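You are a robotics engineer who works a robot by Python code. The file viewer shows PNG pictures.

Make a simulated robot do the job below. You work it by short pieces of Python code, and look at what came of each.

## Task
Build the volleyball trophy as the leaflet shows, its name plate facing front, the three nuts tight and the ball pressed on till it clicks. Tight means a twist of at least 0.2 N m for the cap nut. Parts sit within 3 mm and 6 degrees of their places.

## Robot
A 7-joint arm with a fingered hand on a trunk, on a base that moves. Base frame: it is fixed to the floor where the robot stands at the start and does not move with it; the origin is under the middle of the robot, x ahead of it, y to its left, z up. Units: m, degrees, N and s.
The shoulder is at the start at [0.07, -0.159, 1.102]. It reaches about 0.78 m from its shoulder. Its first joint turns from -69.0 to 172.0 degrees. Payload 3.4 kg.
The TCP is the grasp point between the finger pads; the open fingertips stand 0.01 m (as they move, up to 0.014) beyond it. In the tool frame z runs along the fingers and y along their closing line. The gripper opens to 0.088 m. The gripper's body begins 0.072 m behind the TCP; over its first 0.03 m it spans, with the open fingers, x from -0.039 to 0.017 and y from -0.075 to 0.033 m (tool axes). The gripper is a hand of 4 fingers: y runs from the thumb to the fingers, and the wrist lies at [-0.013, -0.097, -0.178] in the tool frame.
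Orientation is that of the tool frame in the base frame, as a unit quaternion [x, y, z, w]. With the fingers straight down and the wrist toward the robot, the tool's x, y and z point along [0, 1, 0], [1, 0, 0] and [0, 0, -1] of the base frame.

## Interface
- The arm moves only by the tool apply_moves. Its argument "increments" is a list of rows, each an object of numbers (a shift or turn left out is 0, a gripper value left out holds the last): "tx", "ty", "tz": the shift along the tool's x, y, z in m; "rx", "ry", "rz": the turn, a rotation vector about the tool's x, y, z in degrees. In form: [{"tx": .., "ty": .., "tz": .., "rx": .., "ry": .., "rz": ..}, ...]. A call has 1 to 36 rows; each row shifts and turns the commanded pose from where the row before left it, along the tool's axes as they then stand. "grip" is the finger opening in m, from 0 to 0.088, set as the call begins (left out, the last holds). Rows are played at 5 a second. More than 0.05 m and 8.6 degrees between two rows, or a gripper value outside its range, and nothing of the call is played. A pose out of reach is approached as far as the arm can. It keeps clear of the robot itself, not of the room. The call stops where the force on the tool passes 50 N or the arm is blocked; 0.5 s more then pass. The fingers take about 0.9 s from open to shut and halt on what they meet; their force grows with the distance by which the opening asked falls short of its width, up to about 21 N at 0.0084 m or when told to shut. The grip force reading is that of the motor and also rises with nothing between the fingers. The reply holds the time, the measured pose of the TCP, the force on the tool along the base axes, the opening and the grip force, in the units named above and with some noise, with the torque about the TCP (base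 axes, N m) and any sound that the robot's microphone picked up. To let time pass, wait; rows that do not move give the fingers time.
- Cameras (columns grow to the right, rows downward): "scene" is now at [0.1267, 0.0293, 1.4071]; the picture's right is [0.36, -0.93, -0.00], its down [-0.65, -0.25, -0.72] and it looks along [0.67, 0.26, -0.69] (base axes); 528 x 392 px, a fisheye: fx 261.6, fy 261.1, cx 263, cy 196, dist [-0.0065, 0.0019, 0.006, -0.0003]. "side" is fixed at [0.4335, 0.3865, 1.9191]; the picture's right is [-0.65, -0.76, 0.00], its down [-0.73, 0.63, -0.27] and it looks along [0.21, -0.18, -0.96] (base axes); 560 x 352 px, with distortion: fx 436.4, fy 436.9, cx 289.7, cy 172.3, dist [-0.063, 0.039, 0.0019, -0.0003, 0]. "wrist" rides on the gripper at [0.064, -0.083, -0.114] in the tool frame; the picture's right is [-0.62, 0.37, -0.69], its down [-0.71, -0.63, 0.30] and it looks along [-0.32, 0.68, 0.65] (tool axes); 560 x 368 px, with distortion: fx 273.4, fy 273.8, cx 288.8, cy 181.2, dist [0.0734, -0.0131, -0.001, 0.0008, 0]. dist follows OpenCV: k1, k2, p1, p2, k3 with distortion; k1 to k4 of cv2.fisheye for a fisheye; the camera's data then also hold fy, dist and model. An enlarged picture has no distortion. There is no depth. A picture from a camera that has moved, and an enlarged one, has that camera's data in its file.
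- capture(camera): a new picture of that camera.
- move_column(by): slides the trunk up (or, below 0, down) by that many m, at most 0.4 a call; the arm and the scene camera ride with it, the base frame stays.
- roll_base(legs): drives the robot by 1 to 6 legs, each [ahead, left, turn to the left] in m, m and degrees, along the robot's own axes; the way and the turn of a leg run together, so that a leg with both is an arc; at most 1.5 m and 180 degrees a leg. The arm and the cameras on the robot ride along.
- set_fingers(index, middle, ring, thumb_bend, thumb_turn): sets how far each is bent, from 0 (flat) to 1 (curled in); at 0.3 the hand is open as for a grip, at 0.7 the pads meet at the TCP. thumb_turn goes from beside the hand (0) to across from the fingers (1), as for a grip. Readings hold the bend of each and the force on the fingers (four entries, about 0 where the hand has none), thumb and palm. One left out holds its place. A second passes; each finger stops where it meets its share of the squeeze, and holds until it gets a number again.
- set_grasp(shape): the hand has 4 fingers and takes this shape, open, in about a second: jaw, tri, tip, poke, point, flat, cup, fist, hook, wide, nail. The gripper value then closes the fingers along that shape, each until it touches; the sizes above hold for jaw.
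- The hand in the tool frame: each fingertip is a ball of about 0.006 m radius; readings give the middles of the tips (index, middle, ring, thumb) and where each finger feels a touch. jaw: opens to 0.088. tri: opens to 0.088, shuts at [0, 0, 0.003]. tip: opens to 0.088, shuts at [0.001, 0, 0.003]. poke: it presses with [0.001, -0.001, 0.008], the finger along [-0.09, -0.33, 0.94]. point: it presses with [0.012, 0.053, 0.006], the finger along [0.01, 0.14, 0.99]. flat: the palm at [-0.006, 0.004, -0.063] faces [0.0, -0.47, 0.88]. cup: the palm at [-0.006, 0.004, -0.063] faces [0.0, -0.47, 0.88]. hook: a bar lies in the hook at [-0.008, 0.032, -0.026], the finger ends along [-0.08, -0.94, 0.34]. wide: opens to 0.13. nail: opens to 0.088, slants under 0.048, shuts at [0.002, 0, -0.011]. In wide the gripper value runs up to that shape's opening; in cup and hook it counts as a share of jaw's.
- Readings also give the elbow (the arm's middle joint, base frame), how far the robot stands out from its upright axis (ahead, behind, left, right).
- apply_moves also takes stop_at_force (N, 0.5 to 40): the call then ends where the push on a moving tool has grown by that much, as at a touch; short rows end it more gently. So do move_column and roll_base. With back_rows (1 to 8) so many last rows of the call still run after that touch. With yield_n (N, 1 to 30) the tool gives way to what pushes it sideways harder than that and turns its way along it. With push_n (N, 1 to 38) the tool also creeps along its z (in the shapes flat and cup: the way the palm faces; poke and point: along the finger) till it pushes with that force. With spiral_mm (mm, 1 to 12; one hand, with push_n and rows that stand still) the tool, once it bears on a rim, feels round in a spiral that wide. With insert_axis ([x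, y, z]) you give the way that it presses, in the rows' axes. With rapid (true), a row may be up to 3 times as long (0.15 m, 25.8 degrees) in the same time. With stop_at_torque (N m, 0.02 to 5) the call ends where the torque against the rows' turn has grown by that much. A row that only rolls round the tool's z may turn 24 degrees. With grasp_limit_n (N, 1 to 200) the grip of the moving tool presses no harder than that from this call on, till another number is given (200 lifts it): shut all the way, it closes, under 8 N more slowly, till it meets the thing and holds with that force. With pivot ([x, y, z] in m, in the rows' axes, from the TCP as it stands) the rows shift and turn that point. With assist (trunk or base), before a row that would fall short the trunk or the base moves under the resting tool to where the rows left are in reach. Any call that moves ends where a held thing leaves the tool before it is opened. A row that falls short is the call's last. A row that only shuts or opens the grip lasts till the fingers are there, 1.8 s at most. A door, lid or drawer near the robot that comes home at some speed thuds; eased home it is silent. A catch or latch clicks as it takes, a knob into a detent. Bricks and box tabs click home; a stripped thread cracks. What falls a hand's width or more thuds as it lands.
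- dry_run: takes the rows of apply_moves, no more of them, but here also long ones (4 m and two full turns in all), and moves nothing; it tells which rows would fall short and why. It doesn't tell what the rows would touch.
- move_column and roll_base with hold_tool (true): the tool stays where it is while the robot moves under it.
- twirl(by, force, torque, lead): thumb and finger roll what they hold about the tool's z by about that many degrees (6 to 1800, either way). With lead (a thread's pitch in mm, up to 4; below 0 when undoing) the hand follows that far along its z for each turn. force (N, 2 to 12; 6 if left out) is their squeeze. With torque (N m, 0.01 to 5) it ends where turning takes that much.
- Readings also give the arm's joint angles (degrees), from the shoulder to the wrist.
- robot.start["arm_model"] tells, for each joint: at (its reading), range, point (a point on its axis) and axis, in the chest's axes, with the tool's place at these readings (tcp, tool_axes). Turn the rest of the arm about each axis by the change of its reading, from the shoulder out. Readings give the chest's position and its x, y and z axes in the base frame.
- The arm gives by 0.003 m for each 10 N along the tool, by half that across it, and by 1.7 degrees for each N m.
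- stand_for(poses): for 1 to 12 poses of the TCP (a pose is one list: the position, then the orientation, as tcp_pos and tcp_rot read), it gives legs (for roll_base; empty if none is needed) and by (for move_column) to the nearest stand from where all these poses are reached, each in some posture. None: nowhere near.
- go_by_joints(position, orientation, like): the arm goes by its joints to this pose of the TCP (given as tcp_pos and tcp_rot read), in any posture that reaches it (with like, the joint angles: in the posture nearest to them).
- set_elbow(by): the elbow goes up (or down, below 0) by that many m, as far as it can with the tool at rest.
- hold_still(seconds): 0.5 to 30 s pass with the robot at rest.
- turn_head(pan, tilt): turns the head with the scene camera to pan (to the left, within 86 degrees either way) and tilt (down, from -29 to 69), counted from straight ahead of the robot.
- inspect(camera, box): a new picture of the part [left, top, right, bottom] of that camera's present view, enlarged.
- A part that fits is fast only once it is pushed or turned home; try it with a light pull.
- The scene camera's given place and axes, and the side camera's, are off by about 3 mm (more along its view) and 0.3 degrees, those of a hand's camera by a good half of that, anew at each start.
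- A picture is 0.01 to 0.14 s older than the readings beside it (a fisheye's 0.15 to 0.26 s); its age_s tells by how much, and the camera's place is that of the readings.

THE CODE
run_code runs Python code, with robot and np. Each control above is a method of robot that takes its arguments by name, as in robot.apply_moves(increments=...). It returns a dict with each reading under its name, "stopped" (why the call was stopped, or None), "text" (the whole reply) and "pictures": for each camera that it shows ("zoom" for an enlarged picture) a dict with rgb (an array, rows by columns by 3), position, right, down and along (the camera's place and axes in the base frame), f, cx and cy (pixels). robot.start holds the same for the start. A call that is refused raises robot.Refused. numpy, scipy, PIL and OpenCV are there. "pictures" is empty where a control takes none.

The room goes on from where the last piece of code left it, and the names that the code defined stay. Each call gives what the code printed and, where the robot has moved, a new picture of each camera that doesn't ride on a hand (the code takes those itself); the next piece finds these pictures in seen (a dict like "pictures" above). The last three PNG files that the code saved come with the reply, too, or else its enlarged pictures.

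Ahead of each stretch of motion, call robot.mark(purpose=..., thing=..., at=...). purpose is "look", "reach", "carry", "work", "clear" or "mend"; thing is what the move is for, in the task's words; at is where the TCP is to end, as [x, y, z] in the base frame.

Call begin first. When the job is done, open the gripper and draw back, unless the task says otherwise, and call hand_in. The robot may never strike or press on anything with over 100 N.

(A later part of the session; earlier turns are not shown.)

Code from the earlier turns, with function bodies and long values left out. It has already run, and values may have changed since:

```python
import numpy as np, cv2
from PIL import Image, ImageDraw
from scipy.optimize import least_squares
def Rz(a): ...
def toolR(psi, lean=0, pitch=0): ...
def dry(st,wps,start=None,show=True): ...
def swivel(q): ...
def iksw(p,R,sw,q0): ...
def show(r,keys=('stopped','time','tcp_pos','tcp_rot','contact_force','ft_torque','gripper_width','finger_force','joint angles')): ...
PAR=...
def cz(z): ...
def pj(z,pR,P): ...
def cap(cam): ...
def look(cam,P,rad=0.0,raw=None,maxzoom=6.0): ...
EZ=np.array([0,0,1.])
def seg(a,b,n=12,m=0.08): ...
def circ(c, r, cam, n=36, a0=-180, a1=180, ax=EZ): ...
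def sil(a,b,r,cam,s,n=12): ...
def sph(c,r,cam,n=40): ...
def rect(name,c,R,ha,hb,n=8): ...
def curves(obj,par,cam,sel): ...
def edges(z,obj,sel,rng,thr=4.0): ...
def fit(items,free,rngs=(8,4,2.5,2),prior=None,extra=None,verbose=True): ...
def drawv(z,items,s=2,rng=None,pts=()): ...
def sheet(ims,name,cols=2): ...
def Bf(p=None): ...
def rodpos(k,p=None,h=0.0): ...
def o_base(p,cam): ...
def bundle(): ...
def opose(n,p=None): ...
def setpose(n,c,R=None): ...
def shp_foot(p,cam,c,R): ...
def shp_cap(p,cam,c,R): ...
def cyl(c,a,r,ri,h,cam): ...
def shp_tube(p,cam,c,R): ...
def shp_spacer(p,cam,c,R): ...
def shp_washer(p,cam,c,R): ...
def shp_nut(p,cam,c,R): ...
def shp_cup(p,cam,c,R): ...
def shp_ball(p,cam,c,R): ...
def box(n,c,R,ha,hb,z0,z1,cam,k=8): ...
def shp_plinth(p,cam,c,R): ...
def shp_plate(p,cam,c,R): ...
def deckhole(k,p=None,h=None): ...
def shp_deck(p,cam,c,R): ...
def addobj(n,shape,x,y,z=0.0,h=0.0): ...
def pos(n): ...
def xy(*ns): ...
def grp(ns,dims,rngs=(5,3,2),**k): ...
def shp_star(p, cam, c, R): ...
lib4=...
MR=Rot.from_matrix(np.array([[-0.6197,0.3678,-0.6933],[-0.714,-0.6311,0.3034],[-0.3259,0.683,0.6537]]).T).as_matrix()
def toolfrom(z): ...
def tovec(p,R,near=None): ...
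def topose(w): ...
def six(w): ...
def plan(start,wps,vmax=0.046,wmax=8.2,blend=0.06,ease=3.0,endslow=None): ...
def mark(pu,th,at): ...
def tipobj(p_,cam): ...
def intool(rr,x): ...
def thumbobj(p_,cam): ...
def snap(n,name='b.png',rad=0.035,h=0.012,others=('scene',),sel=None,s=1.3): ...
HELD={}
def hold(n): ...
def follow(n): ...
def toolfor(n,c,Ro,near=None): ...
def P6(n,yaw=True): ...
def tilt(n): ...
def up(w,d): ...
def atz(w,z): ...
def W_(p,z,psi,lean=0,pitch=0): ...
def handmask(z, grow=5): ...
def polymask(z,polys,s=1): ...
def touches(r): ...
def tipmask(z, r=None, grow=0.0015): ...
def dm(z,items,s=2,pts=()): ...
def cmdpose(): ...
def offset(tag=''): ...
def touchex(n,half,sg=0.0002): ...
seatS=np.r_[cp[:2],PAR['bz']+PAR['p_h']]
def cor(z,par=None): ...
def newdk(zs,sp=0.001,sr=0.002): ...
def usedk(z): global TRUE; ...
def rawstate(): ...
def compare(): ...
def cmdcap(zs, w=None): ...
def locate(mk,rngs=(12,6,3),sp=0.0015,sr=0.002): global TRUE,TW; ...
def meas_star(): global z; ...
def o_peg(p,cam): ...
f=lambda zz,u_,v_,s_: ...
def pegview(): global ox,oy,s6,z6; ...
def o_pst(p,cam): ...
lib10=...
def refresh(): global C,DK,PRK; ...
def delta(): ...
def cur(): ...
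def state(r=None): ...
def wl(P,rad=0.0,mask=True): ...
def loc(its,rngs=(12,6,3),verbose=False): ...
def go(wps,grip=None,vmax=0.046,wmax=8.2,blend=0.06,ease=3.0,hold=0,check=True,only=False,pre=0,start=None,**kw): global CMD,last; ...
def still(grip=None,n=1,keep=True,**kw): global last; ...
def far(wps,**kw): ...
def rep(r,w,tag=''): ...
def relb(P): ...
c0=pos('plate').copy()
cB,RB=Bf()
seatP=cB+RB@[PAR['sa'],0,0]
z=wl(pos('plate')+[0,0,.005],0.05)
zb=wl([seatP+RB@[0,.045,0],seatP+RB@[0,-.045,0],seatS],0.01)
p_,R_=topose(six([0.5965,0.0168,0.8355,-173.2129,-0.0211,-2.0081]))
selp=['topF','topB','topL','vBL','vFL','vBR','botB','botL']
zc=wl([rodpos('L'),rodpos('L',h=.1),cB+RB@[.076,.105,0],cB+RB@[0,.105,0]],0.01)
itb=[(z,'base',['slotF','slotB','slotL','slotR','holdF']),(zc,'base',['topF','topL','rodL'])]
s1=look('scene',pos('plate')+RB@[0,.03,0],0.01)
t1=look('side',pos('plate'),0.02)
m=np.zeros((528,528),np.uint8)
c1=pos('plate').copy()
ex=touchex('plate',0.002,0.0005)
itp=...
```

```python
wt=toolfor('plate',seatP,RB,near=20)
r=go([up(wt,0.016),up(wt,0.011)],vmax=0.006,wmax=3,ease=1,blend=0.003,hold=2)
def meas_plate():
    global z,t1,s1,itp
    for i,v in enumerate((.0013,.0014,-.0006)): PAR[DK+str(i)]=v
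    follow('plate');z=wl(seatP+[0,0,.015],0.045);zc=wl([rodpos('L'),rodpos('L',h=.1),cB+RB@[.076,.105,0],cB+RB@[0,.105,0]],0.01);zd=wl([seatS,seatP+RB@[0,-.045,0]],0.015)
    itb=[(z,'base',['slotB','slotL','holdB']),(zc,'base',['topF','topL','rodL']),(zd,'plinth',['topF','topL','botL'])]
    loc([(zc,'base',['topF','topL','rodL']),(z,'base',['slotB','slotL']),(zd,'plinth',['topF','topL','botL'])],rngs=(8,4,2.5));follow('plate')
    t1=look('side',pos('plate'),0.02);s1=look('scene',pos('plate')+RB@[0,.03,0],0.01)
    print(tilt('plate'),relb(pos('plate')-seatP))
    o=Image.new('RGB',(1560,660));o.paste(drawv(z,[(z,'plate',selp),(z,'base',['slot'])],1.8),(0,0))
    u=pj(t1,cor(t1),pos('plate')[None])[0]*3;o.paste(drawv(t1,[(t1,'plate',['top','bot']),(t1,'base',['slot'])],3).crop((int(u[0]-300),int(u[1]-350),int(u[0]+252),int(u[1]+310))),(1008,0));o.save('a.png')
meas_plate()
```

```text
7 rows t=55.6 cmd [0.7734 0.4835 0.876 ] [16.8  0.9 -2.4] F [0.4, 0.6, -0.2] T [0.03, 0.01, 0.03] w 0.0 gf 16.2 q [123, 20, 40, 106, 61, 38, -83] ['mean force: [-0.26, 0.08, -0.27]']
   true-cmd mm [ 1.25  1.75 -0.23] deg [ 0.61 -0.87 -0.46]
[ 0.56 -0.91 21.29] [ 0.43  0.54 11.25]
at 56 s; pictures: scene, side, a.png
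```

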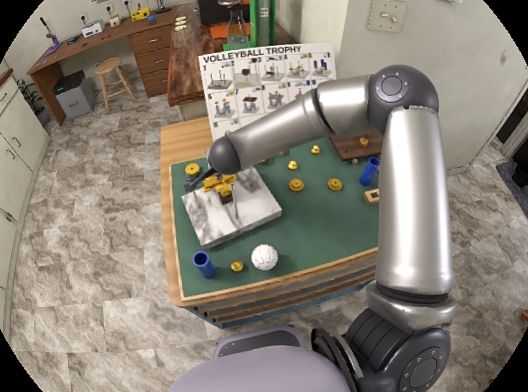

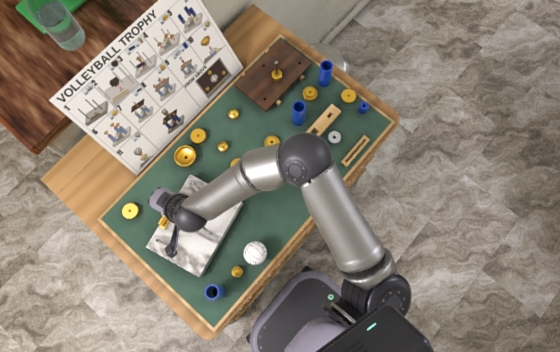

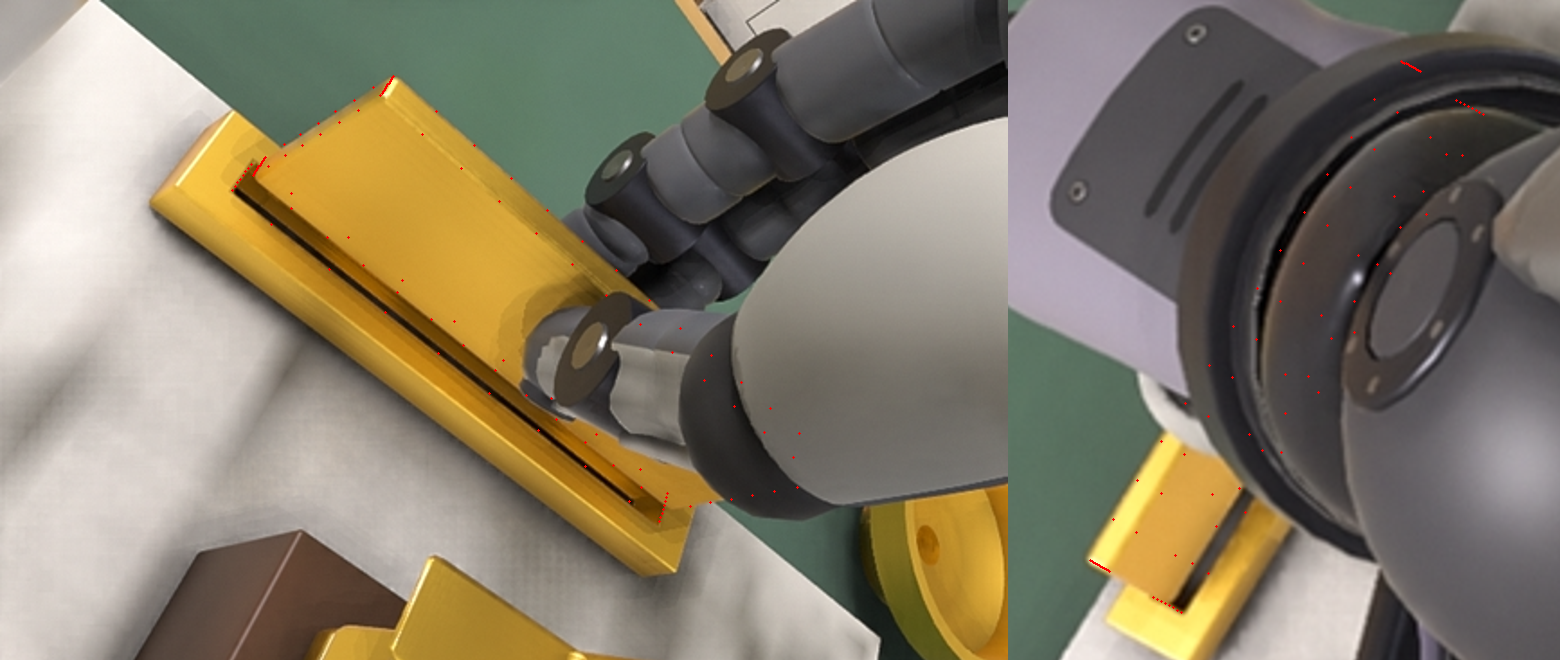

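```python
lib4=lib4.replace("            if split: return out\n","            if split: return out\n            fs=max(0.5,rng/5);out=[np.sign(q)*fs*np.sqrt(np.log1p((q/fs)**2)) for q in out]\n").replace("loss='cauchy',f_scale=max(0.5,rng/5),","")
lib4=lib4.replace("def cor(z,par=None):","def cor_old(z,par=None):")
open('lib4.py','w').write(lib4);exec(lib4)
for i in range(6): PAR[DK+str(i)]=(.0013,.0014,-.0006,0,0,0)[i]
for i in (3,4,5): PRK[DK+str(i)]=(0,0.001)
zc=wl([rodpos('L'),rodpos('L',h=.1),cB+RB@[.076,.105,0],cB+RB@[0,.105,0]],0.01)
itb=[(zc,'base',['topF','topL','rodL']),(z,'base',['slotB','slotL'])]
loc(itb,rngs=(6,4,2.5),verbose=True);follow('plate');print(tilt('plate'),relb(pos('plate')-seatP))
m=np.zeros(t1['rgb'].shape[:2],np.uint8);cc=pj(t1,cor(t1),(pos('plate')+RB@[0,.036,.015])[None])[0];cv2.circle(m,(int(cc[0]),int(cc[1])),28,1,-1);t1['mask']=m>0
itp=[(z,'plate',selp),(t1,'plate',['topF','topL','botB','vBL','vFL'])]
pr={k:(PAR[k],s) for k,s in zip(P6('plate'),(.0003,.0003,.0003,.01,.01,.01))}
fit(itp,P6('plate'),rngs=(4,2.5),prior=pr);print(tilt('plate'),relb(pos('plate')-seatP))
z6=wl(seatP+RB@[0,.036,.009],0.005);z7=wl(seatP+RB@[0,-.036,.009],0.005)
sheet([drawv(v,[(v,'plate',['botB','botL','vB']),(v,'base',['slot'])],1.3) for v in (z6,z7)],'a.png')
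```

```text
wrist/base:37,0.35 wrist/base:13,0.18
e14_0=0.0011(0.09) e14_1=0.0019(0.05) e14_2=0.0008(0.15) e14_3=0.0001(0.38) e14_4=-0.0000(0.46) e14_5=-0.0003(0.48)
   true-cmd mm [1.15 1.9  0.76] deg [ 0.01 -0.   -0.01]
[-0.04 -0.04 21.74] [ 0.03  0.61 12.28]
wrist/plate:56,0.19 side/plate:22,0.31
platex=0.7734(0.08) platey=0.4834(0.04) platez=0.0442(0.11) platea=-0.0012(1.55) plateb=-0.0027(2.14) plateh=0.3804(2.38)
[-0.07 -0.16 21.79] [-0.    0.58 12.36]
at 56 s; pictures: a.png
```

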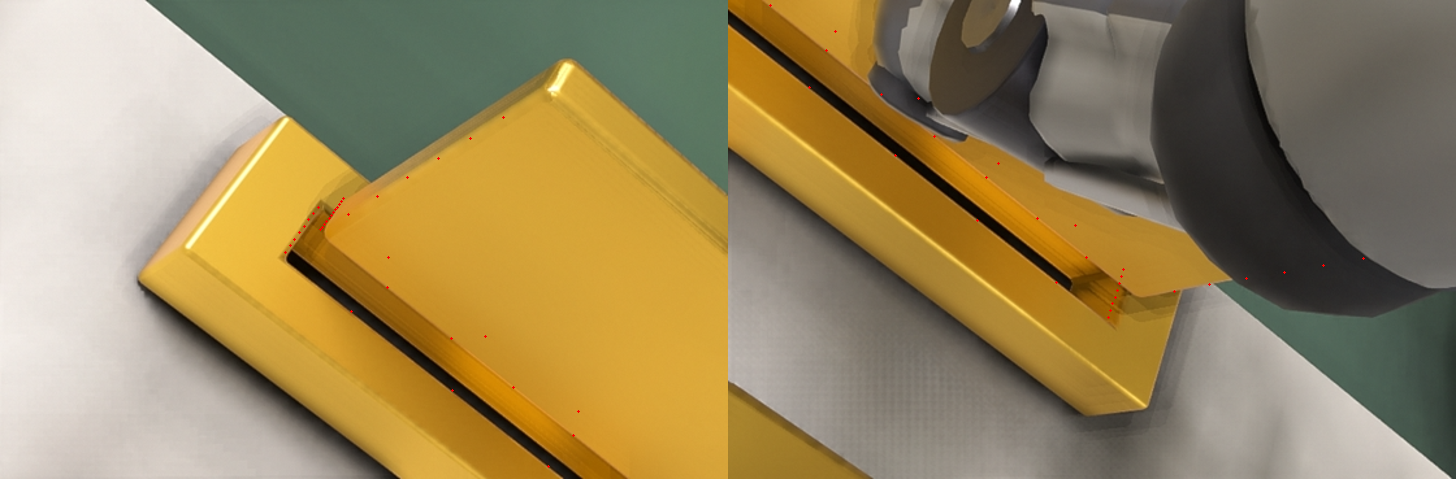

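```python
hold('plate')
for v in (z6,z7): v.pop('mask',None)
itb=[(zc,'base',['topF','topL','rodL']),(z,'base',['slotB']),(z6,'base',['slotL','slotB']),(z7,'base',['slotR','slotB'])]
loc(itb,rngs=(8,5,3),verbose=True);follow('plate');print(tilt('plate'),relb(pos('plate')-seatP))
pr={k:(PAR[k],s) for k,s in zip(P6('plate'),(.0005,.0005,.0005,.01,.01,.01))}
fit(itp,P6('plate'),rngs=(4,2.5),prior=pr);print(tilt('plate'),relb(pos('plate')-seatP))
sheet([drawv(v,[(v,'plate',['botB','botL','vB']),(v,'base',['slot'])],1.3) for v in (z6,z7)],'a.png')
```

```text
wrist/base:36,0.35 wrist/base:5,0.15 wrist/base:11,0.29 wrist/base:10,0.52
e14_0=0.0015(0.04) e14_1=0.0021(0.02) e14_2=0.0001(0.06) e14_3=0.0004(0.37) e14_4=0.0002(0.46) e14_5=-0.0006(0.43)
   true-cmd mm [1.47 2.11 0.14] deg [ 0.02  0.01 -0.03]
[-0.05 -0.15 21.78] [ 0.37  0.66 11.74]
wrist/plate:56,0.20 side/plate:22,0.11
platex=0.7736(0.10) platey=0.4836(0.05) platez=0.0436(0.15) platea=-0.0012(1.56) plateb=-0.0028(2.20) plateh=0.3801(2.41)
[-0.07 -0.16 21.78] [ 0.34  0.66 11.79]
at 56 s; pictures: a.png
```

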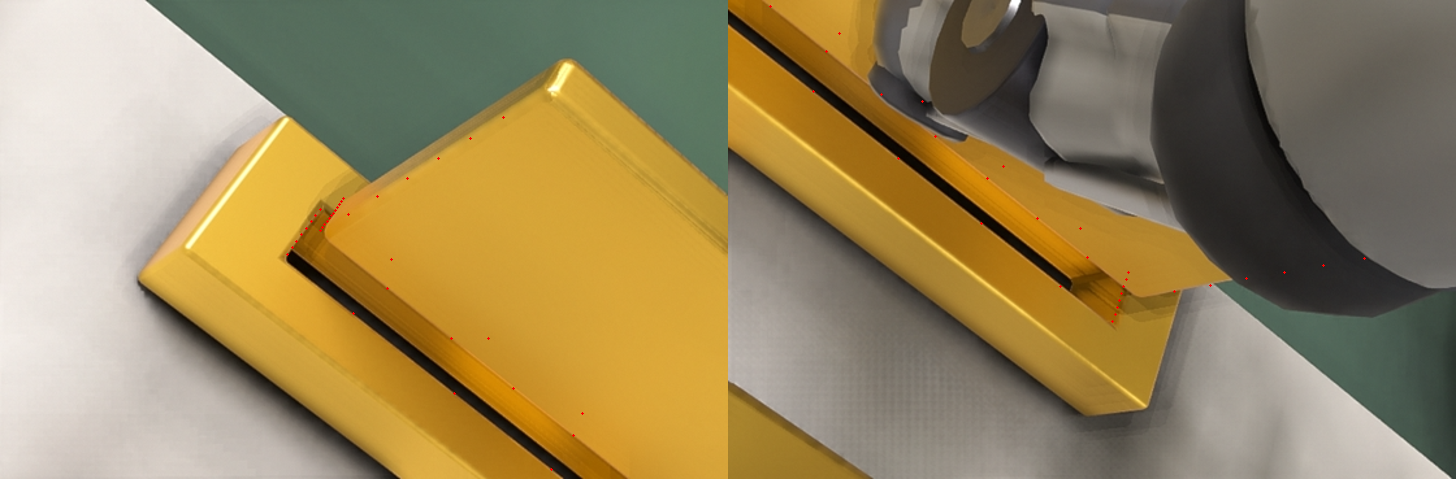

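```python
hold('plate');w0=state();wt=w0.copy();wt[:3]+=seatP-pos('plate')+RB@[0.00005,0,0];wt[3]-=0.12
r=go([up(wt,0.010),up(wt,-0.0012)],vmax=0.002,ease=0,blend=0.0003,stop_at_force=4,check=False,hold=0)
meas_plate()
```

```text
7 rows t=57.3 cmd [0.7731 0.4828 0.8629] [16.7  0.9 -2.4] F [1.1, 0.0, 3.3] T [0.0, -0.02, 0.01] w 0.0 gf 16.0 q [120, 20, 40, 106, 58, 38, -81] []
   true-cmd mm [0.79 2.23 0.12] deg [0.08 0.04 0.  ]
[-0.01 -0.12 21.7 ] [-0.8   0.52 -1.39]
at 57 s; pictures: scene, side, a.png
```

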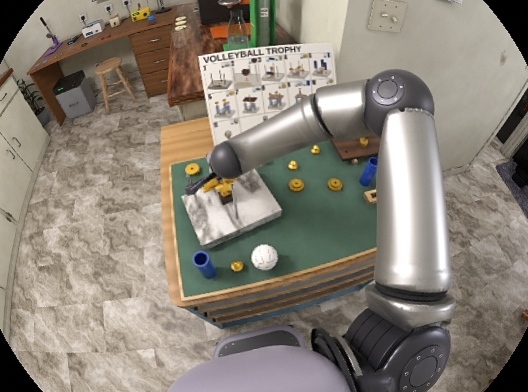

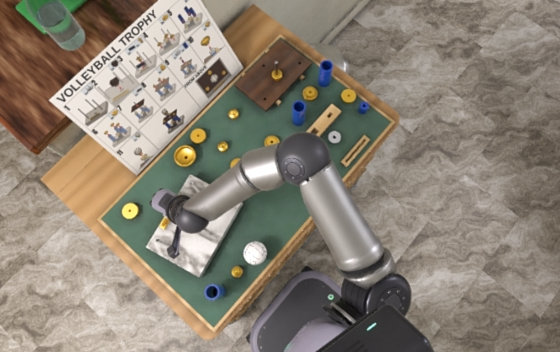

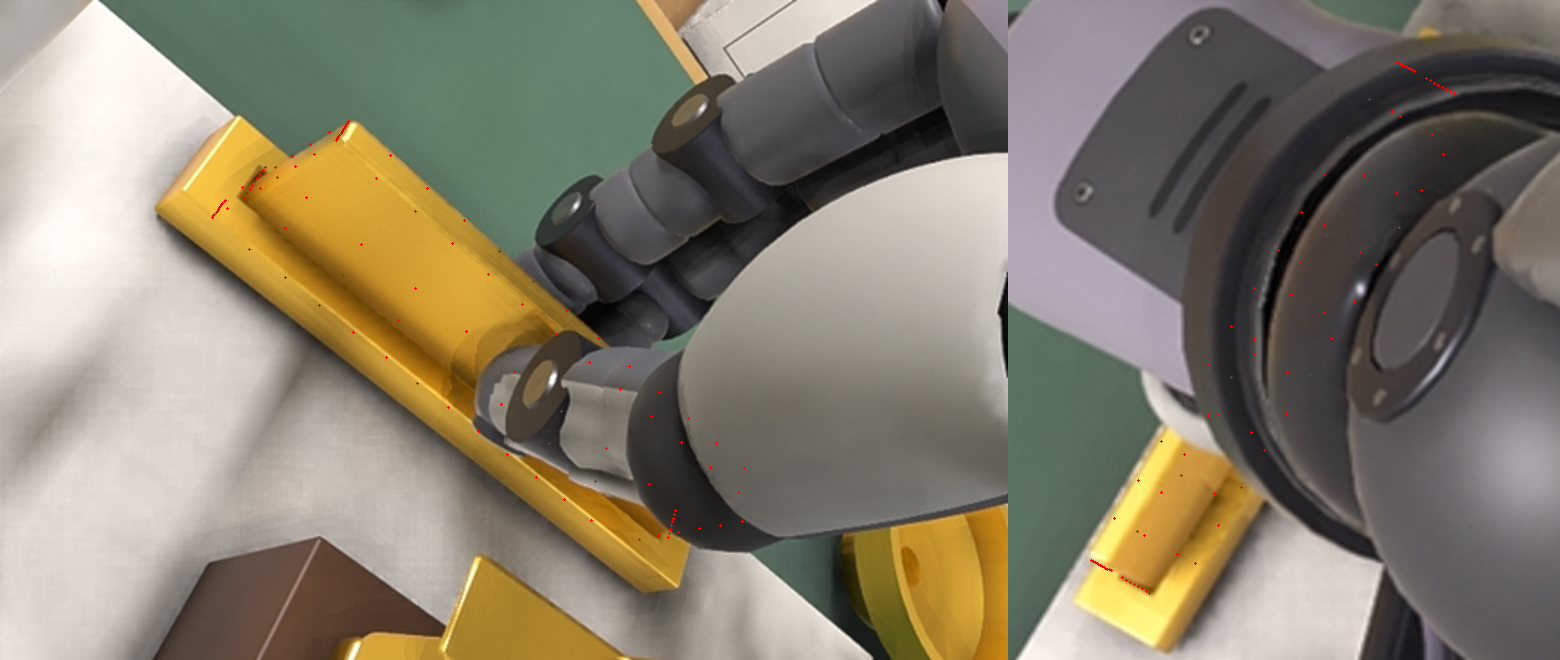

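```python
dmnt=MR.T@np.array([0.00115,0.0009,0])
for i in range(3): PAR['wrist%d'%i]+=float(dmnt[i])
WB=np.array([0.0006,0.0005,-0.0001])
lib10=lib10.replace("PRK=newdk([],0.0009,0.002)","PRK=newdk([],0.0008,0.0012)").replace("    PAR[DK+'1']=-0.0005;PRK[DK+'1']=(-0.0005,0.0009)\n","    for i in range(3): PAR[DK+str(i)]=float(WB[i]);PRK[DK+str(i)]=(float(WB[i]),0.0008)\n").replace("start=C+[0,-0.0005,0,0,0,0]","start=C+np.r_[WB,0,0,0]")
open('lib10.py','w').write(lib10);exec(lib10)
setpose('plate',seatP,RB)
c=pos('foot1');w0=C.copy();wg=six(W_(c,PAR['mz']+0.0098,8))
rR=rodpos('R')
print('test');p_=go([atz(w0,1.0),W_(c,0.9,8),wg,W_(c,1.0,8),W_(rR,1.0,8),W_(rR,0.95,8,26),W_(rR,0.853,8,26)],only=True,vmax=0.05,blend=0.001,ease=0)
mark('clear','name plate',atz(w0,1.0));mark('reach','foot',wg)
r=far([up(w0,0.04),atz(w0,1.03),W_(c+[0,0.02,0],1.01,8),up(wg,0.045)],grip=0.016,pre=1,hold=0,blend=[0.02,0.04,0.06])
last=robot.set_grasp(shape='tip');print(last['fingertips'],last['bend']);refresh()
z=wl(pos('foot1')+[0,0,.01],0.03);Sp=look('scene',seatS+[0,0,.015],0.02);Sh=look('scene',C[:3]+[0,0,.02],0.02)
fit([(Sp,'plate',['top','v'])],P6('plate'),rngs=(4,2.5),prior={k:(PAR[k],s) for k,s in zip(P6('plate'),(.001,.001,.001,.05,.05,.05))},verbose=False);print(tilt('plate'),relb(pos('plate')-seatP))
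sheet([drawv(z,[(z,'foot1',None)],1.2),drawv(Sp,[(Sp,'plate',['top','v']),(Sp,'base',['rod','top'])],.84),drawv(Sh,[],.84)],'a.png',3)
```

```text
test
20 every row is in reach
15 rows t=61.6 cmd [0.7674 0.2795 0.8676] [ 8.  0. -0.] F [-0.5, 0.5, 0.3] T [0.01, -0.01, 0.01] w 0.0161 gf 0.0 q [134, 55, 25, 117, 57, 38, -103] []
[[0.0011, 0.0492, 0.0023], [-0.0071, -0.0047, -0.0371], [-0.0214, -0.0061, -0.0462], [-0.0003, -0.049, 0.0027]] [0.31, 0.91, 0.95, 0.33, 0.97]
[ 0.35 -0.06 21.59] [-0.09  0.33 -0.09]
at 63 s; pictures: scene, side
```

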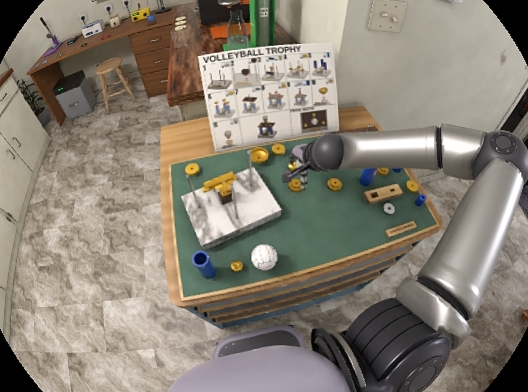

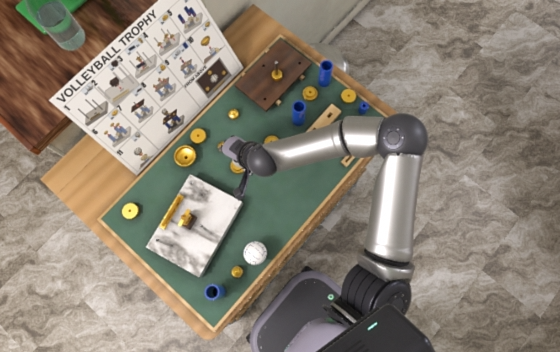

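```python
def sheet(ims,name,cols=2):
    rows=[ims[i:i+cols] for i in range(0,len(ims),cols)];W=max(sum(i.width for i in r) for r in rows);H=sum(max(i.height for i in r) for r in rows)
    o=Image.new('RGB',(W,H));y=0
    for r in rows:
        x=0
        for i in r: o.paste(i,(x,y));x+=i.width
        y+=max(i.height for i in r)
    if W>1600: o=o.resize((1600,int(H*1600/W)),Image.LANCZOS)
    o.save(name)
loc([(z,'foot1',None)],rngs=(10,5,2.5),verbose=True)
sheet([drawv(z,[(z,'foot1',None)],1.2),drawv(Sp,[(Sp,'plate',['top','v']),(Sp,'base',['rod','top'])],.84),drawv(Sh,[],.84)],'a.png',3)
```

```text
wrist/foot1:107,0.16
e17_0=-0.0006(0.05) e17_1=0.0002(0.04) e17_2=-0.0010(0.09) e17_3=0.0001(0.58) e17_4=0.0003(0.58) e17_5=0.0000(0.60)
   true-cmd mm [-0.6   0.21 -0.97] deg [0.   0.02 0.  ]
at 63 s; pictures: a.png
```

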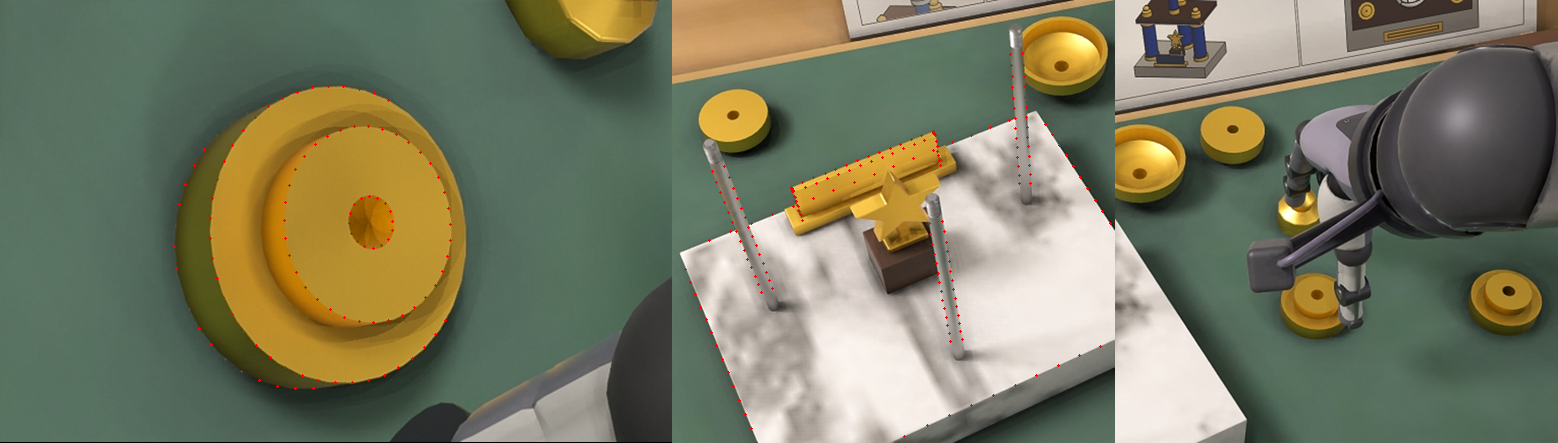

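```python
def centre(c,zt,psi,off=(0.0004,0.0)):
    R=toolR(psi);p=np.array([c[0],c[1],zt])-R@[off[0],off[1],0];return six([*p,psi])
def fithand(n,z,sel=None,rngs=(8,4,2.5),sp=0.002,sr=0.1,yaw=False,verbose=True,extra=None):
    ks=P6(n,yaw);pr={k:(PAR[k],sp if k[-1] in 'xyz' else sr) for k in ks};c0=pos(n).copy()
    its=[(q,n,sel) for q in (z if isinstance(z,list) else [z])]
    fit(its,ks,rngs=rngs,prior=pr,verbose=False,extra=extra)
    p,R=cur();print('   %s moved mm'%n,np.round((pos(n)-c0)*1e3,2),'tilt',tilt(n)[:3 if yaw else 2],'in tool mm',np.round(R.T@(pos(n)-p)*1e3,2))
wg=centre(pos('foot1'),PAR['mz']+0.0095,8)
r=go([wg],grip=0.052,vmax=0.015,ease=2,hold=1)
r=still(grip=0,grasp_limit_n=9);print(r['fingertips'],touches(r))
z=wl(pos('foot1')+[0,0,.01],0.03)
fithand('foot1',z)
sheet([dm(z,[(z,'foot1',None)],1.3),drawv(look('scene',C[:3]+[0,0,.02],0.02),[],.9)],'a.png')
```

```text
6 rows t=64.1 cmd [0.7684 0.2794 0.8226] [ 8. -0. -0.] F [-0.3, -0.3, -0.1] T [0.01, -0.02, -0.03] w 0.0539 gf 0.0 q [124, 54, 27, 114, 46, 36, -95] []
still t=65.6 cmd [0.7683 0.2794 0.8226] [ 8. -0. -0.] F [0.2, -1.1, -0.2] T [-0.03, -0.01, 0.03] w 0.0339 gf 8.5 q [124, 54, 27, 114, 46, 36, -95] ['mean force: [0.02, 0.06, 0.06]']
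[[0.001, 0.0223, 0.0026], [-0.0071, -0.0033, -0.0417], [-0.0204, -0.0059, -0.0491], [0.0006, -0.0236, 0.0018]] [[-0.0005, 0.0188, 0.0029], None, None, [0.0012, -0.0193, 0.0025]]
   foot1 moved mm [0.42 0.42 1.32] tilt [0.68 0.74] in tool mm [ 0.66 -0.67  9.  ]
at 66 s; pictures: scene, side, a.png
```

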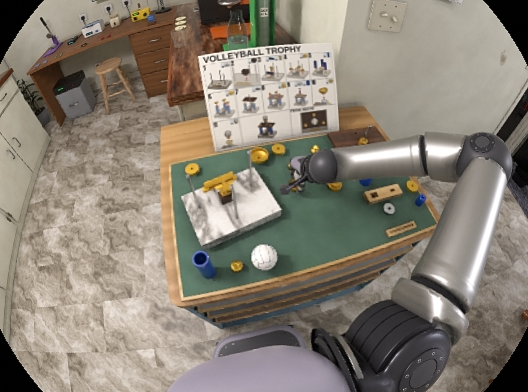

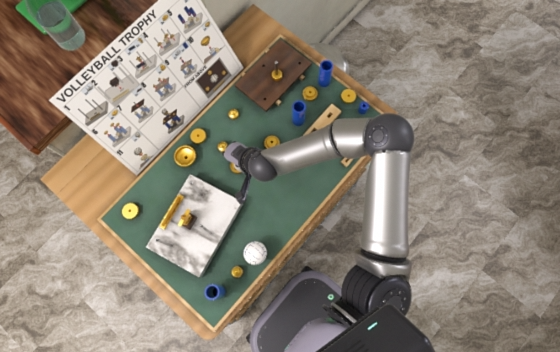

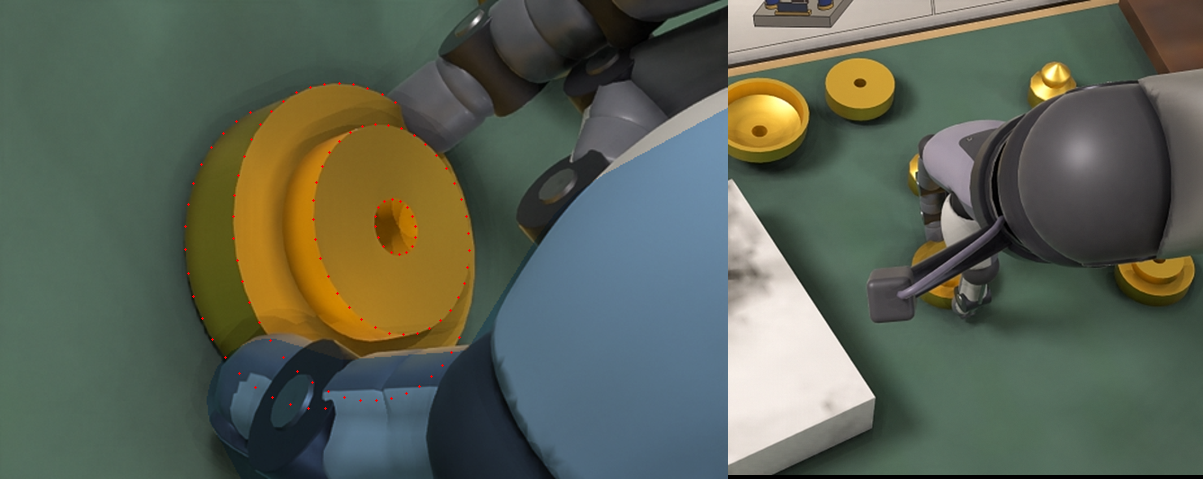

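```python
HT=0.1325
def upright(n,c,psi):
    # tool pose with the given yaw that holds the round thing n upright with its origin at c
    t,Q=HELD[n];a=Q[:,2]
    def f(x): return (toolR(psi,x[0],x[1])@a-EZ)[:2]
    x=least_squares(f,[0.,0.]).x;R=toolR(psi,*x);return np.r_[np.array(c)-R@t,psi,x]
hold('foot1');tipR=rodpos('R',h=HT);wt=upright('foot1',tipR,10);w0=state();print(wt)
mark('carry','foot',W_(tipR,PAR['bz']+.009,10))
r=far([up(w0,0.06),atz(w0+[0,0.02,0,0,0,0],1.02),up(wt,0.04),up(wt,0.005)],blend=[0.04,0.06,0.025],hold=2)
follow('foot1');z=wl(pos('foot1')+[0,0,.004],0.03)
cB,RB=Bf()
zb=wl([rodpos('R'),rodpos('R',h=.1),cB+RB@[.076,-.105,0],seatS,seatP+RB@[0,.045,0]],0.01)
s1=look('scene',tipR,0.02)
sheet([dm(z,[(z,'foot1',None),(z,'base',['rodR'])],1.1),dm(zb,[(zb,'base',None)],1.1),drawv(s1,[(s1,'foot1',None),(s1,'base',['rod'])],.76)],'a.png',3)
```

```text
[ 0.7611  0.3999  0.9855 10.     -0.7933 -0.6575]
12 rows t=68.2 cmd [0.7607 0.3994 0.9905] [10.  -0.8 -0.7] F [-0.3, -0.1, -0.3] T [0.02, 0.01, 0.02] w 0.033 gf 9.4 q [144, 35, 37, 115, 85, 46, -106] ['mean force: [-0.22, 0.06, -0.53]']
at 68 s; pictures: scene, side, a.png
```

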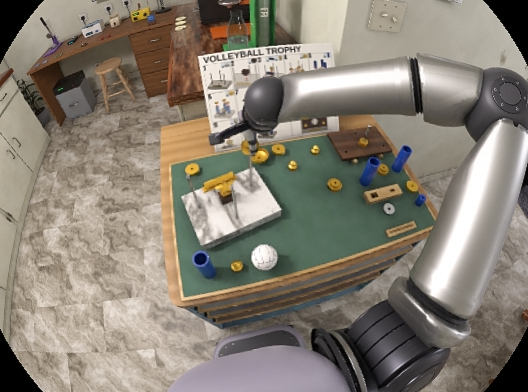

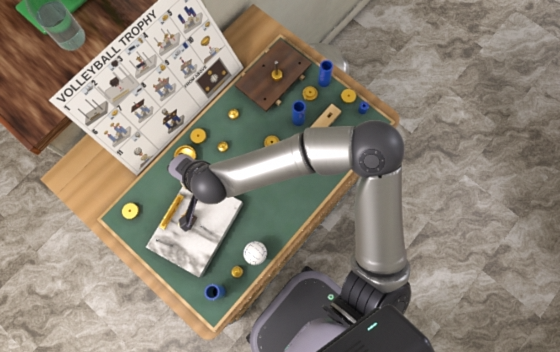

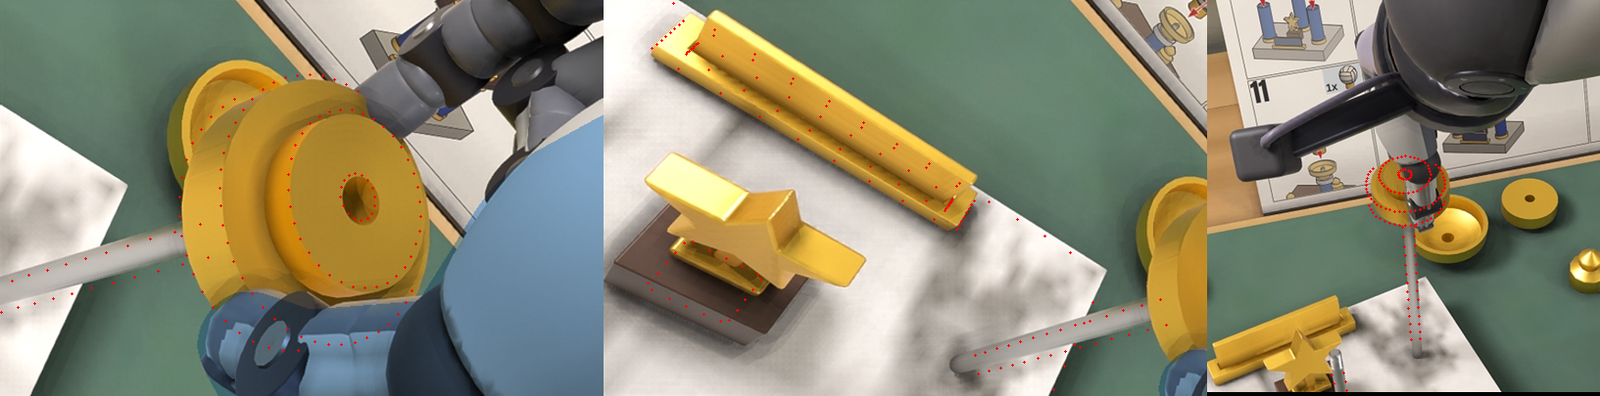

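```python
def occl(z,n,grow=0.002,r=None,h=None):
    # hide what the held round thing covers
    c,R=opose(n);pR=cor(z);r=r or PAR['f_r'];h=h or PAR['f_t']
    pts=np.concatenate([pj(z,pR,circ(c+R[:,2]*k,r+grow,pR[0],24,ax=R[:,2])[0]) for k in (-grow,h+grow)])
    o=dict(z);m=z.get('mask',np.ones(z['rgb'].shape[:2],bool)).astype(np.uint8).copy();cv2.fillConvexPoly(m,cv2.convexHull(np.round(pts).astype(np.int32)),0);o['mask']=m>0;return o
zo=occl(z,'foot1');zbo=occl(zb,'foot1')
zc=wl([rodpos('R',h=.02),cB+RB@[-.03,-.105,0],cB+RB@[-.02,.0,0]],0.01)
itb=[(zo,'base',['rodR','topF','topR']),(zbo,'base',['rodR','topF','topR']),(occl(zc,'foot1'),'base',['rodR','topR'])]
loc(itb,rngs=(10,5,2.5),verbose=True);follow('foot1');fithand('foot1',z);hold('foot1')
print('offset',relb(pos('foot1')-tipR))
s1=look('scene',tipR,0.02);prs=newdk([s1],0.001,0.0005)
fit([(occl(s1,'foot1'),'base',['rodR','topF','topR'])],list(prs),rngs=(4,2.5),prior=prs)
u=pj(s1,cor(s1),tipR[None])[0]*4
sheet([dm(z,[(z,'foot1',None),(z,'base',['rodR','top'])],1.5),drawv(s1,[(s1,'foot1',None),(s1,'base',['rod'])],4).crop((int(u[0]-300),int(u[1]-300),int(u[0]+300),int(u[1]+252)))],'a.png',3)
```

```text
wrist/base:24,0.35 wrist/base:38,0.34 wrist/base:16,0.27
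e20_0=-0.0002(0.19) e20_1=-0.0007(0.11) e20_2=-0.0007(0.32) e20_3=-0.0012(0.46) e20_4=0.0008(0.56) e20_5=0.0005(0.56)
   true-cmd mm [-0.19 -0.7  -0.67] deg [-0.07  0.04  0.03]
   foot1 moved mm [-0.   -0.81  0.14] tilt [-0.65 -0.69] in tool mm [-0.13 -0.81  8.87]
offset [-1.28 -1.63  4.38]
scene/base:40,0.11
e21_0=0.0005(0.33) e21_1=0.0001(0.05) e21_2=0.0004(0.38) e21_3=-0.0000(0.24) e21_4=-0.0000(0.25) e21_5=0.0000(0.25)
at 68 s; pictures: a.png
```

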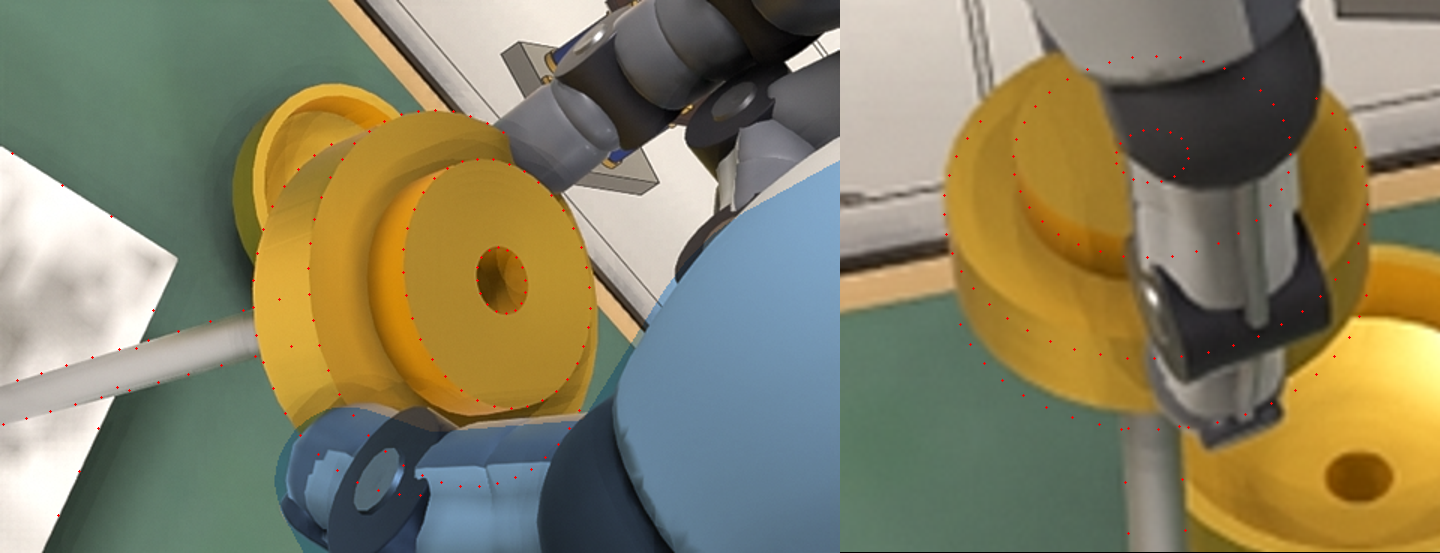

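```python
wt=upright('foot1',tipR,10)
r=go([up(wt,0.003),up(wt,-0.016)],vmax=0.003,ease=0,blend=0.0005,stop_at_force=4,hold=1)
follow('foot1');z=wl(pos('foot1')+[0,0,.008],0.03);fithand('foot1',z);print(relb(pos('foot1')-tipR))
dm(z,[(z,'foot1',None),(z,'base',['rodR','top'])],1.3).save('a.png')
```

```text
9 rows t=70.4 cmd [0.7617 0.4012 0.9746] [10.1 -0.1 -0.2] F [-1.3, 0.0, 0.6] T [0.0, 0.0, 0.01] w 0.033 gf 9.2 q [142, 34, 37, 115, 83, 44, -104] ["stopped in row 9: the force on the tool changed by as much as was asked; the commanded pose now lies on the row's line, as far along as the tool got"]
   foot1 moved mm [-0.23 -0.49  0.46] tilt [-1.21 -0.52] in tool mm [-0.57 -1.12  8.42]
[  1.07   0.2  -10.41]
at 70 s; pictures: scene, side, a.png
```

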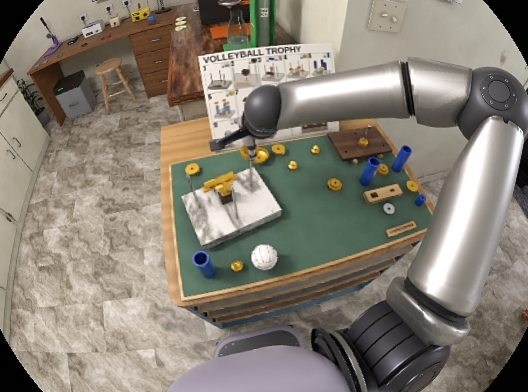

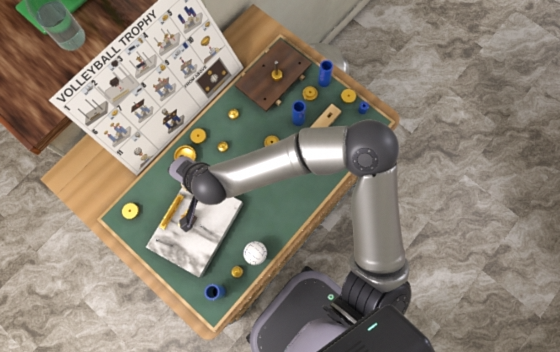

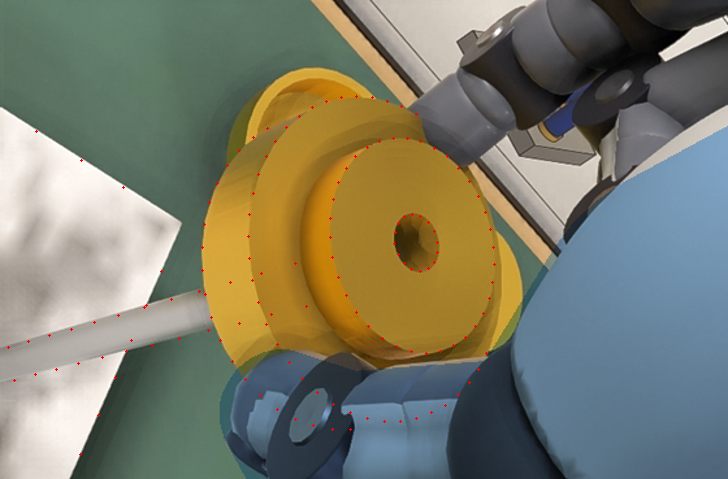

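```python
def loc_rod(k,n,z,**kw):
    cB,RB=Bf();sg={'R':-1,'L':1,'B':0}[k]
    zb=wl([rodpos(k),rodpos(k,h=.1),cB+RB@[.076,sg*.105,0],seatS],0.02)
    sel=['rod'+k]+{'R':['topF','topR'],'L':['topF','topL','topB'],'B':['topB','topR']}[k]
    its=[(occl(z,n,**kw),'base',sel),(occl(zb,n,**kw),'base',sel)];hold(n);loc(its,rngs=(10,5,2.5));follow(n);return its
its=loc_rod('R','foot1',z);print(relb(pos('foot1')-tipR),tilt('foot1'),last['contact_force'])
z6=wl(pos('foot1')+[0,0,.016],0.002);Image.fromarray(z6['rgb']).crop((180,100,380,280)).resize((800,720),Image.BICUBIC).save('a.png')
```

```text
true-cmd mm [ 0.52  0.14 -0.41] deg [-0.03  0.02  0.  ]
[  0.86  -0.11 -10.71] [-1.24 -0.5   2.14] [-1.3, 0.0, 0.6]
at 70 s; pictures: a.png
```

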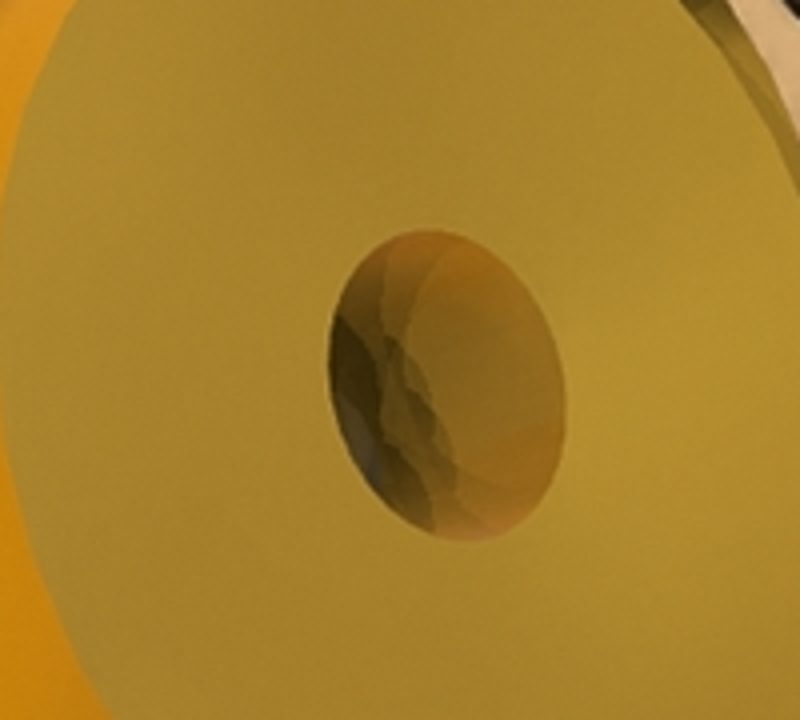

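```python
def onrod(k,g,zg,psi,lean,pitch=0.0):
    # tool pose that puts the tool-frame point g on rod k's axis at height zg
    R=toolR(psi,lean,pitch);p=rodpos(k);p[2]=zg;return np.r_[p-R@g,psi,lean,pitch]
hold('foot1');t,Q=HELD['foot1'];g=t+Q[:,2]*(t[2]-0.0023);print(g);g[:2]=[-0.0003,-0.0009]
hg=t[2]-0.0023;zt=tipR[2];w0=state();print(w0,onrod('R',g,zt-0.0107+hg,10,0))
r=go([onrod('R',g,zt-0.0107+hg,10,0),onrod('R',g,zt-0.018+hg,10,0),onrod('R',g,zt-0.030+hg,10,26)],vmax=0.003,wmax=6,ease=0,blend=[0.0003,0.002],stop_at_force=5,hold=1)
c=rodpos('R');c[2]=state()[2]-0.0021-hg;setpose('foot1',c,np.eye(3))
z=wl(pos('foot1')+[0,0,.02],0.04);fithand('foot1',z,sr=0.3);print(relb(pos('foot1')-tipR))
s1=look('scene',C[:3]+[0,0,.03],0.02)
sheet([dm(z,[(z,'foot1',None),(z,'base',['rodR','top'])],1.3),drawv(s1,[],0.9)],'a.png')
```

```text
[-0.0005 -0.0011  0.0023]
[ 0.7623  0.4013  0.9742 10.1414 -0.1611 -0.132 ] [ 0.7613  0.4008  0.9742 10.      0.      0.    ]
9 rows t=72.8 cmd [0.761  0.3996 0.9556] [10. 26. -0.] F [0.1, -0.8, 1.7] T [-0.04, -0.01, 0.02] w 0.033 gf 9.1 q [137, 51, 35, 116, 83, 25, -105] []
   foot1 moved mm [ 0.46 -0.38 -0.66] tilt [ 4.93 -0.01] in tool mm [-3.92 -0.67  7.96]
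[  0.29  -0.53 -29.94]
at 73 s; pictures: scene, side, a.png
```

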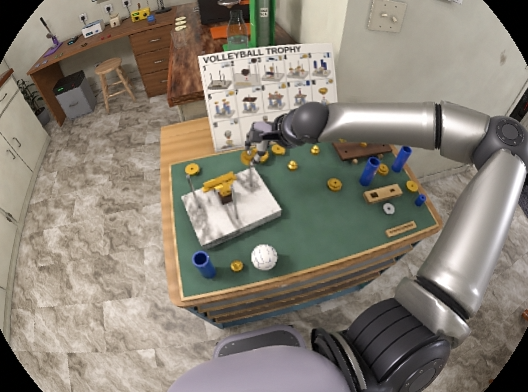

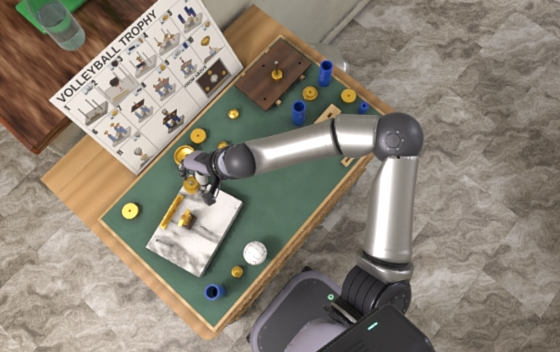

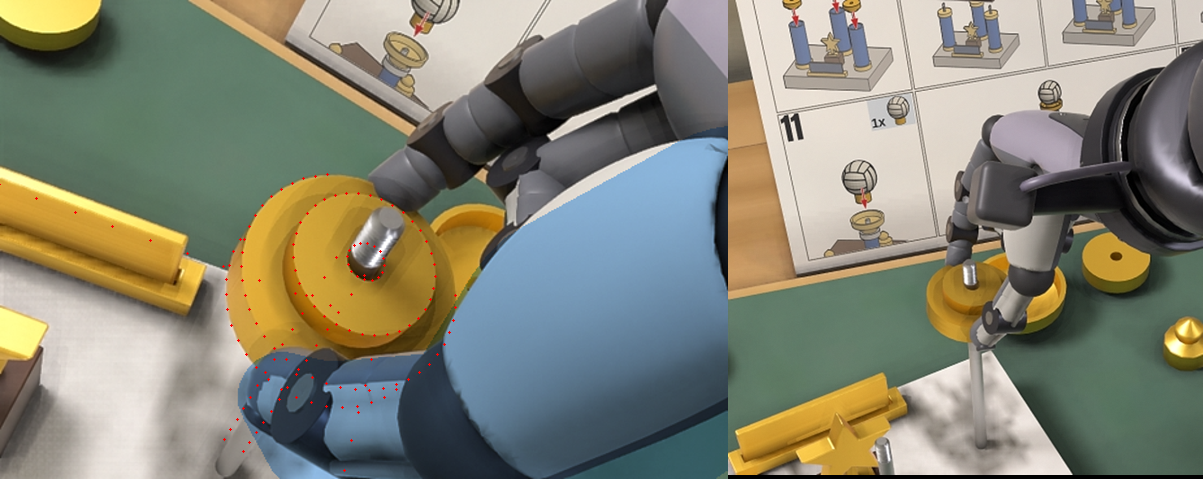

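```python
zb_=PAR['bz']
r=go([onrod('R',g,zt-0.040+hg,10,31),onrod('R',g,zt-0.052+hg,10,27),onrod('R',g,zb_+hg+0.0002,10,27)],vmax=0.005,wmax=6,ease=0,blend=0.002,stop_at_force=6,hold=1)
c=rodpos('R');c[2]=state()[2]-0.0021-hg;setpose('foot1',c,np.eye(3))
z=wl(pos('foot1')+[0,0,.01],0.04);fithand('foot1',z,sr=0.3);print(relb(pos('foot1')-rodpos('R')))
s1=look('scene',C[:3]+[0,0,.05],0.02)
sheet([dm(z,[(z,'foot1',None),(z,'base',['rodR','top'])],1.3),drawv(s1,[],0.9)],'a.png')
```

```text
22 rows t=77.6 cmd [0.7608 0.3997 0.8523] [10. 27. -0.] F [1.0, -1.8, 1.1] T [-0.03, -0.01, 0.02] w 0.0333 gf 8.6 q [115, 53, 41, 113, 49, 21, -83] []
   foot1 moved mm [ 1.44 -0.89 -0.36] tilt [0.1  0.15] in tool mm [-4.61  0.32  7.27]
[ 1.01 -1.36 -0.39]
at 78 s; pictures: scene, side, a.png
```

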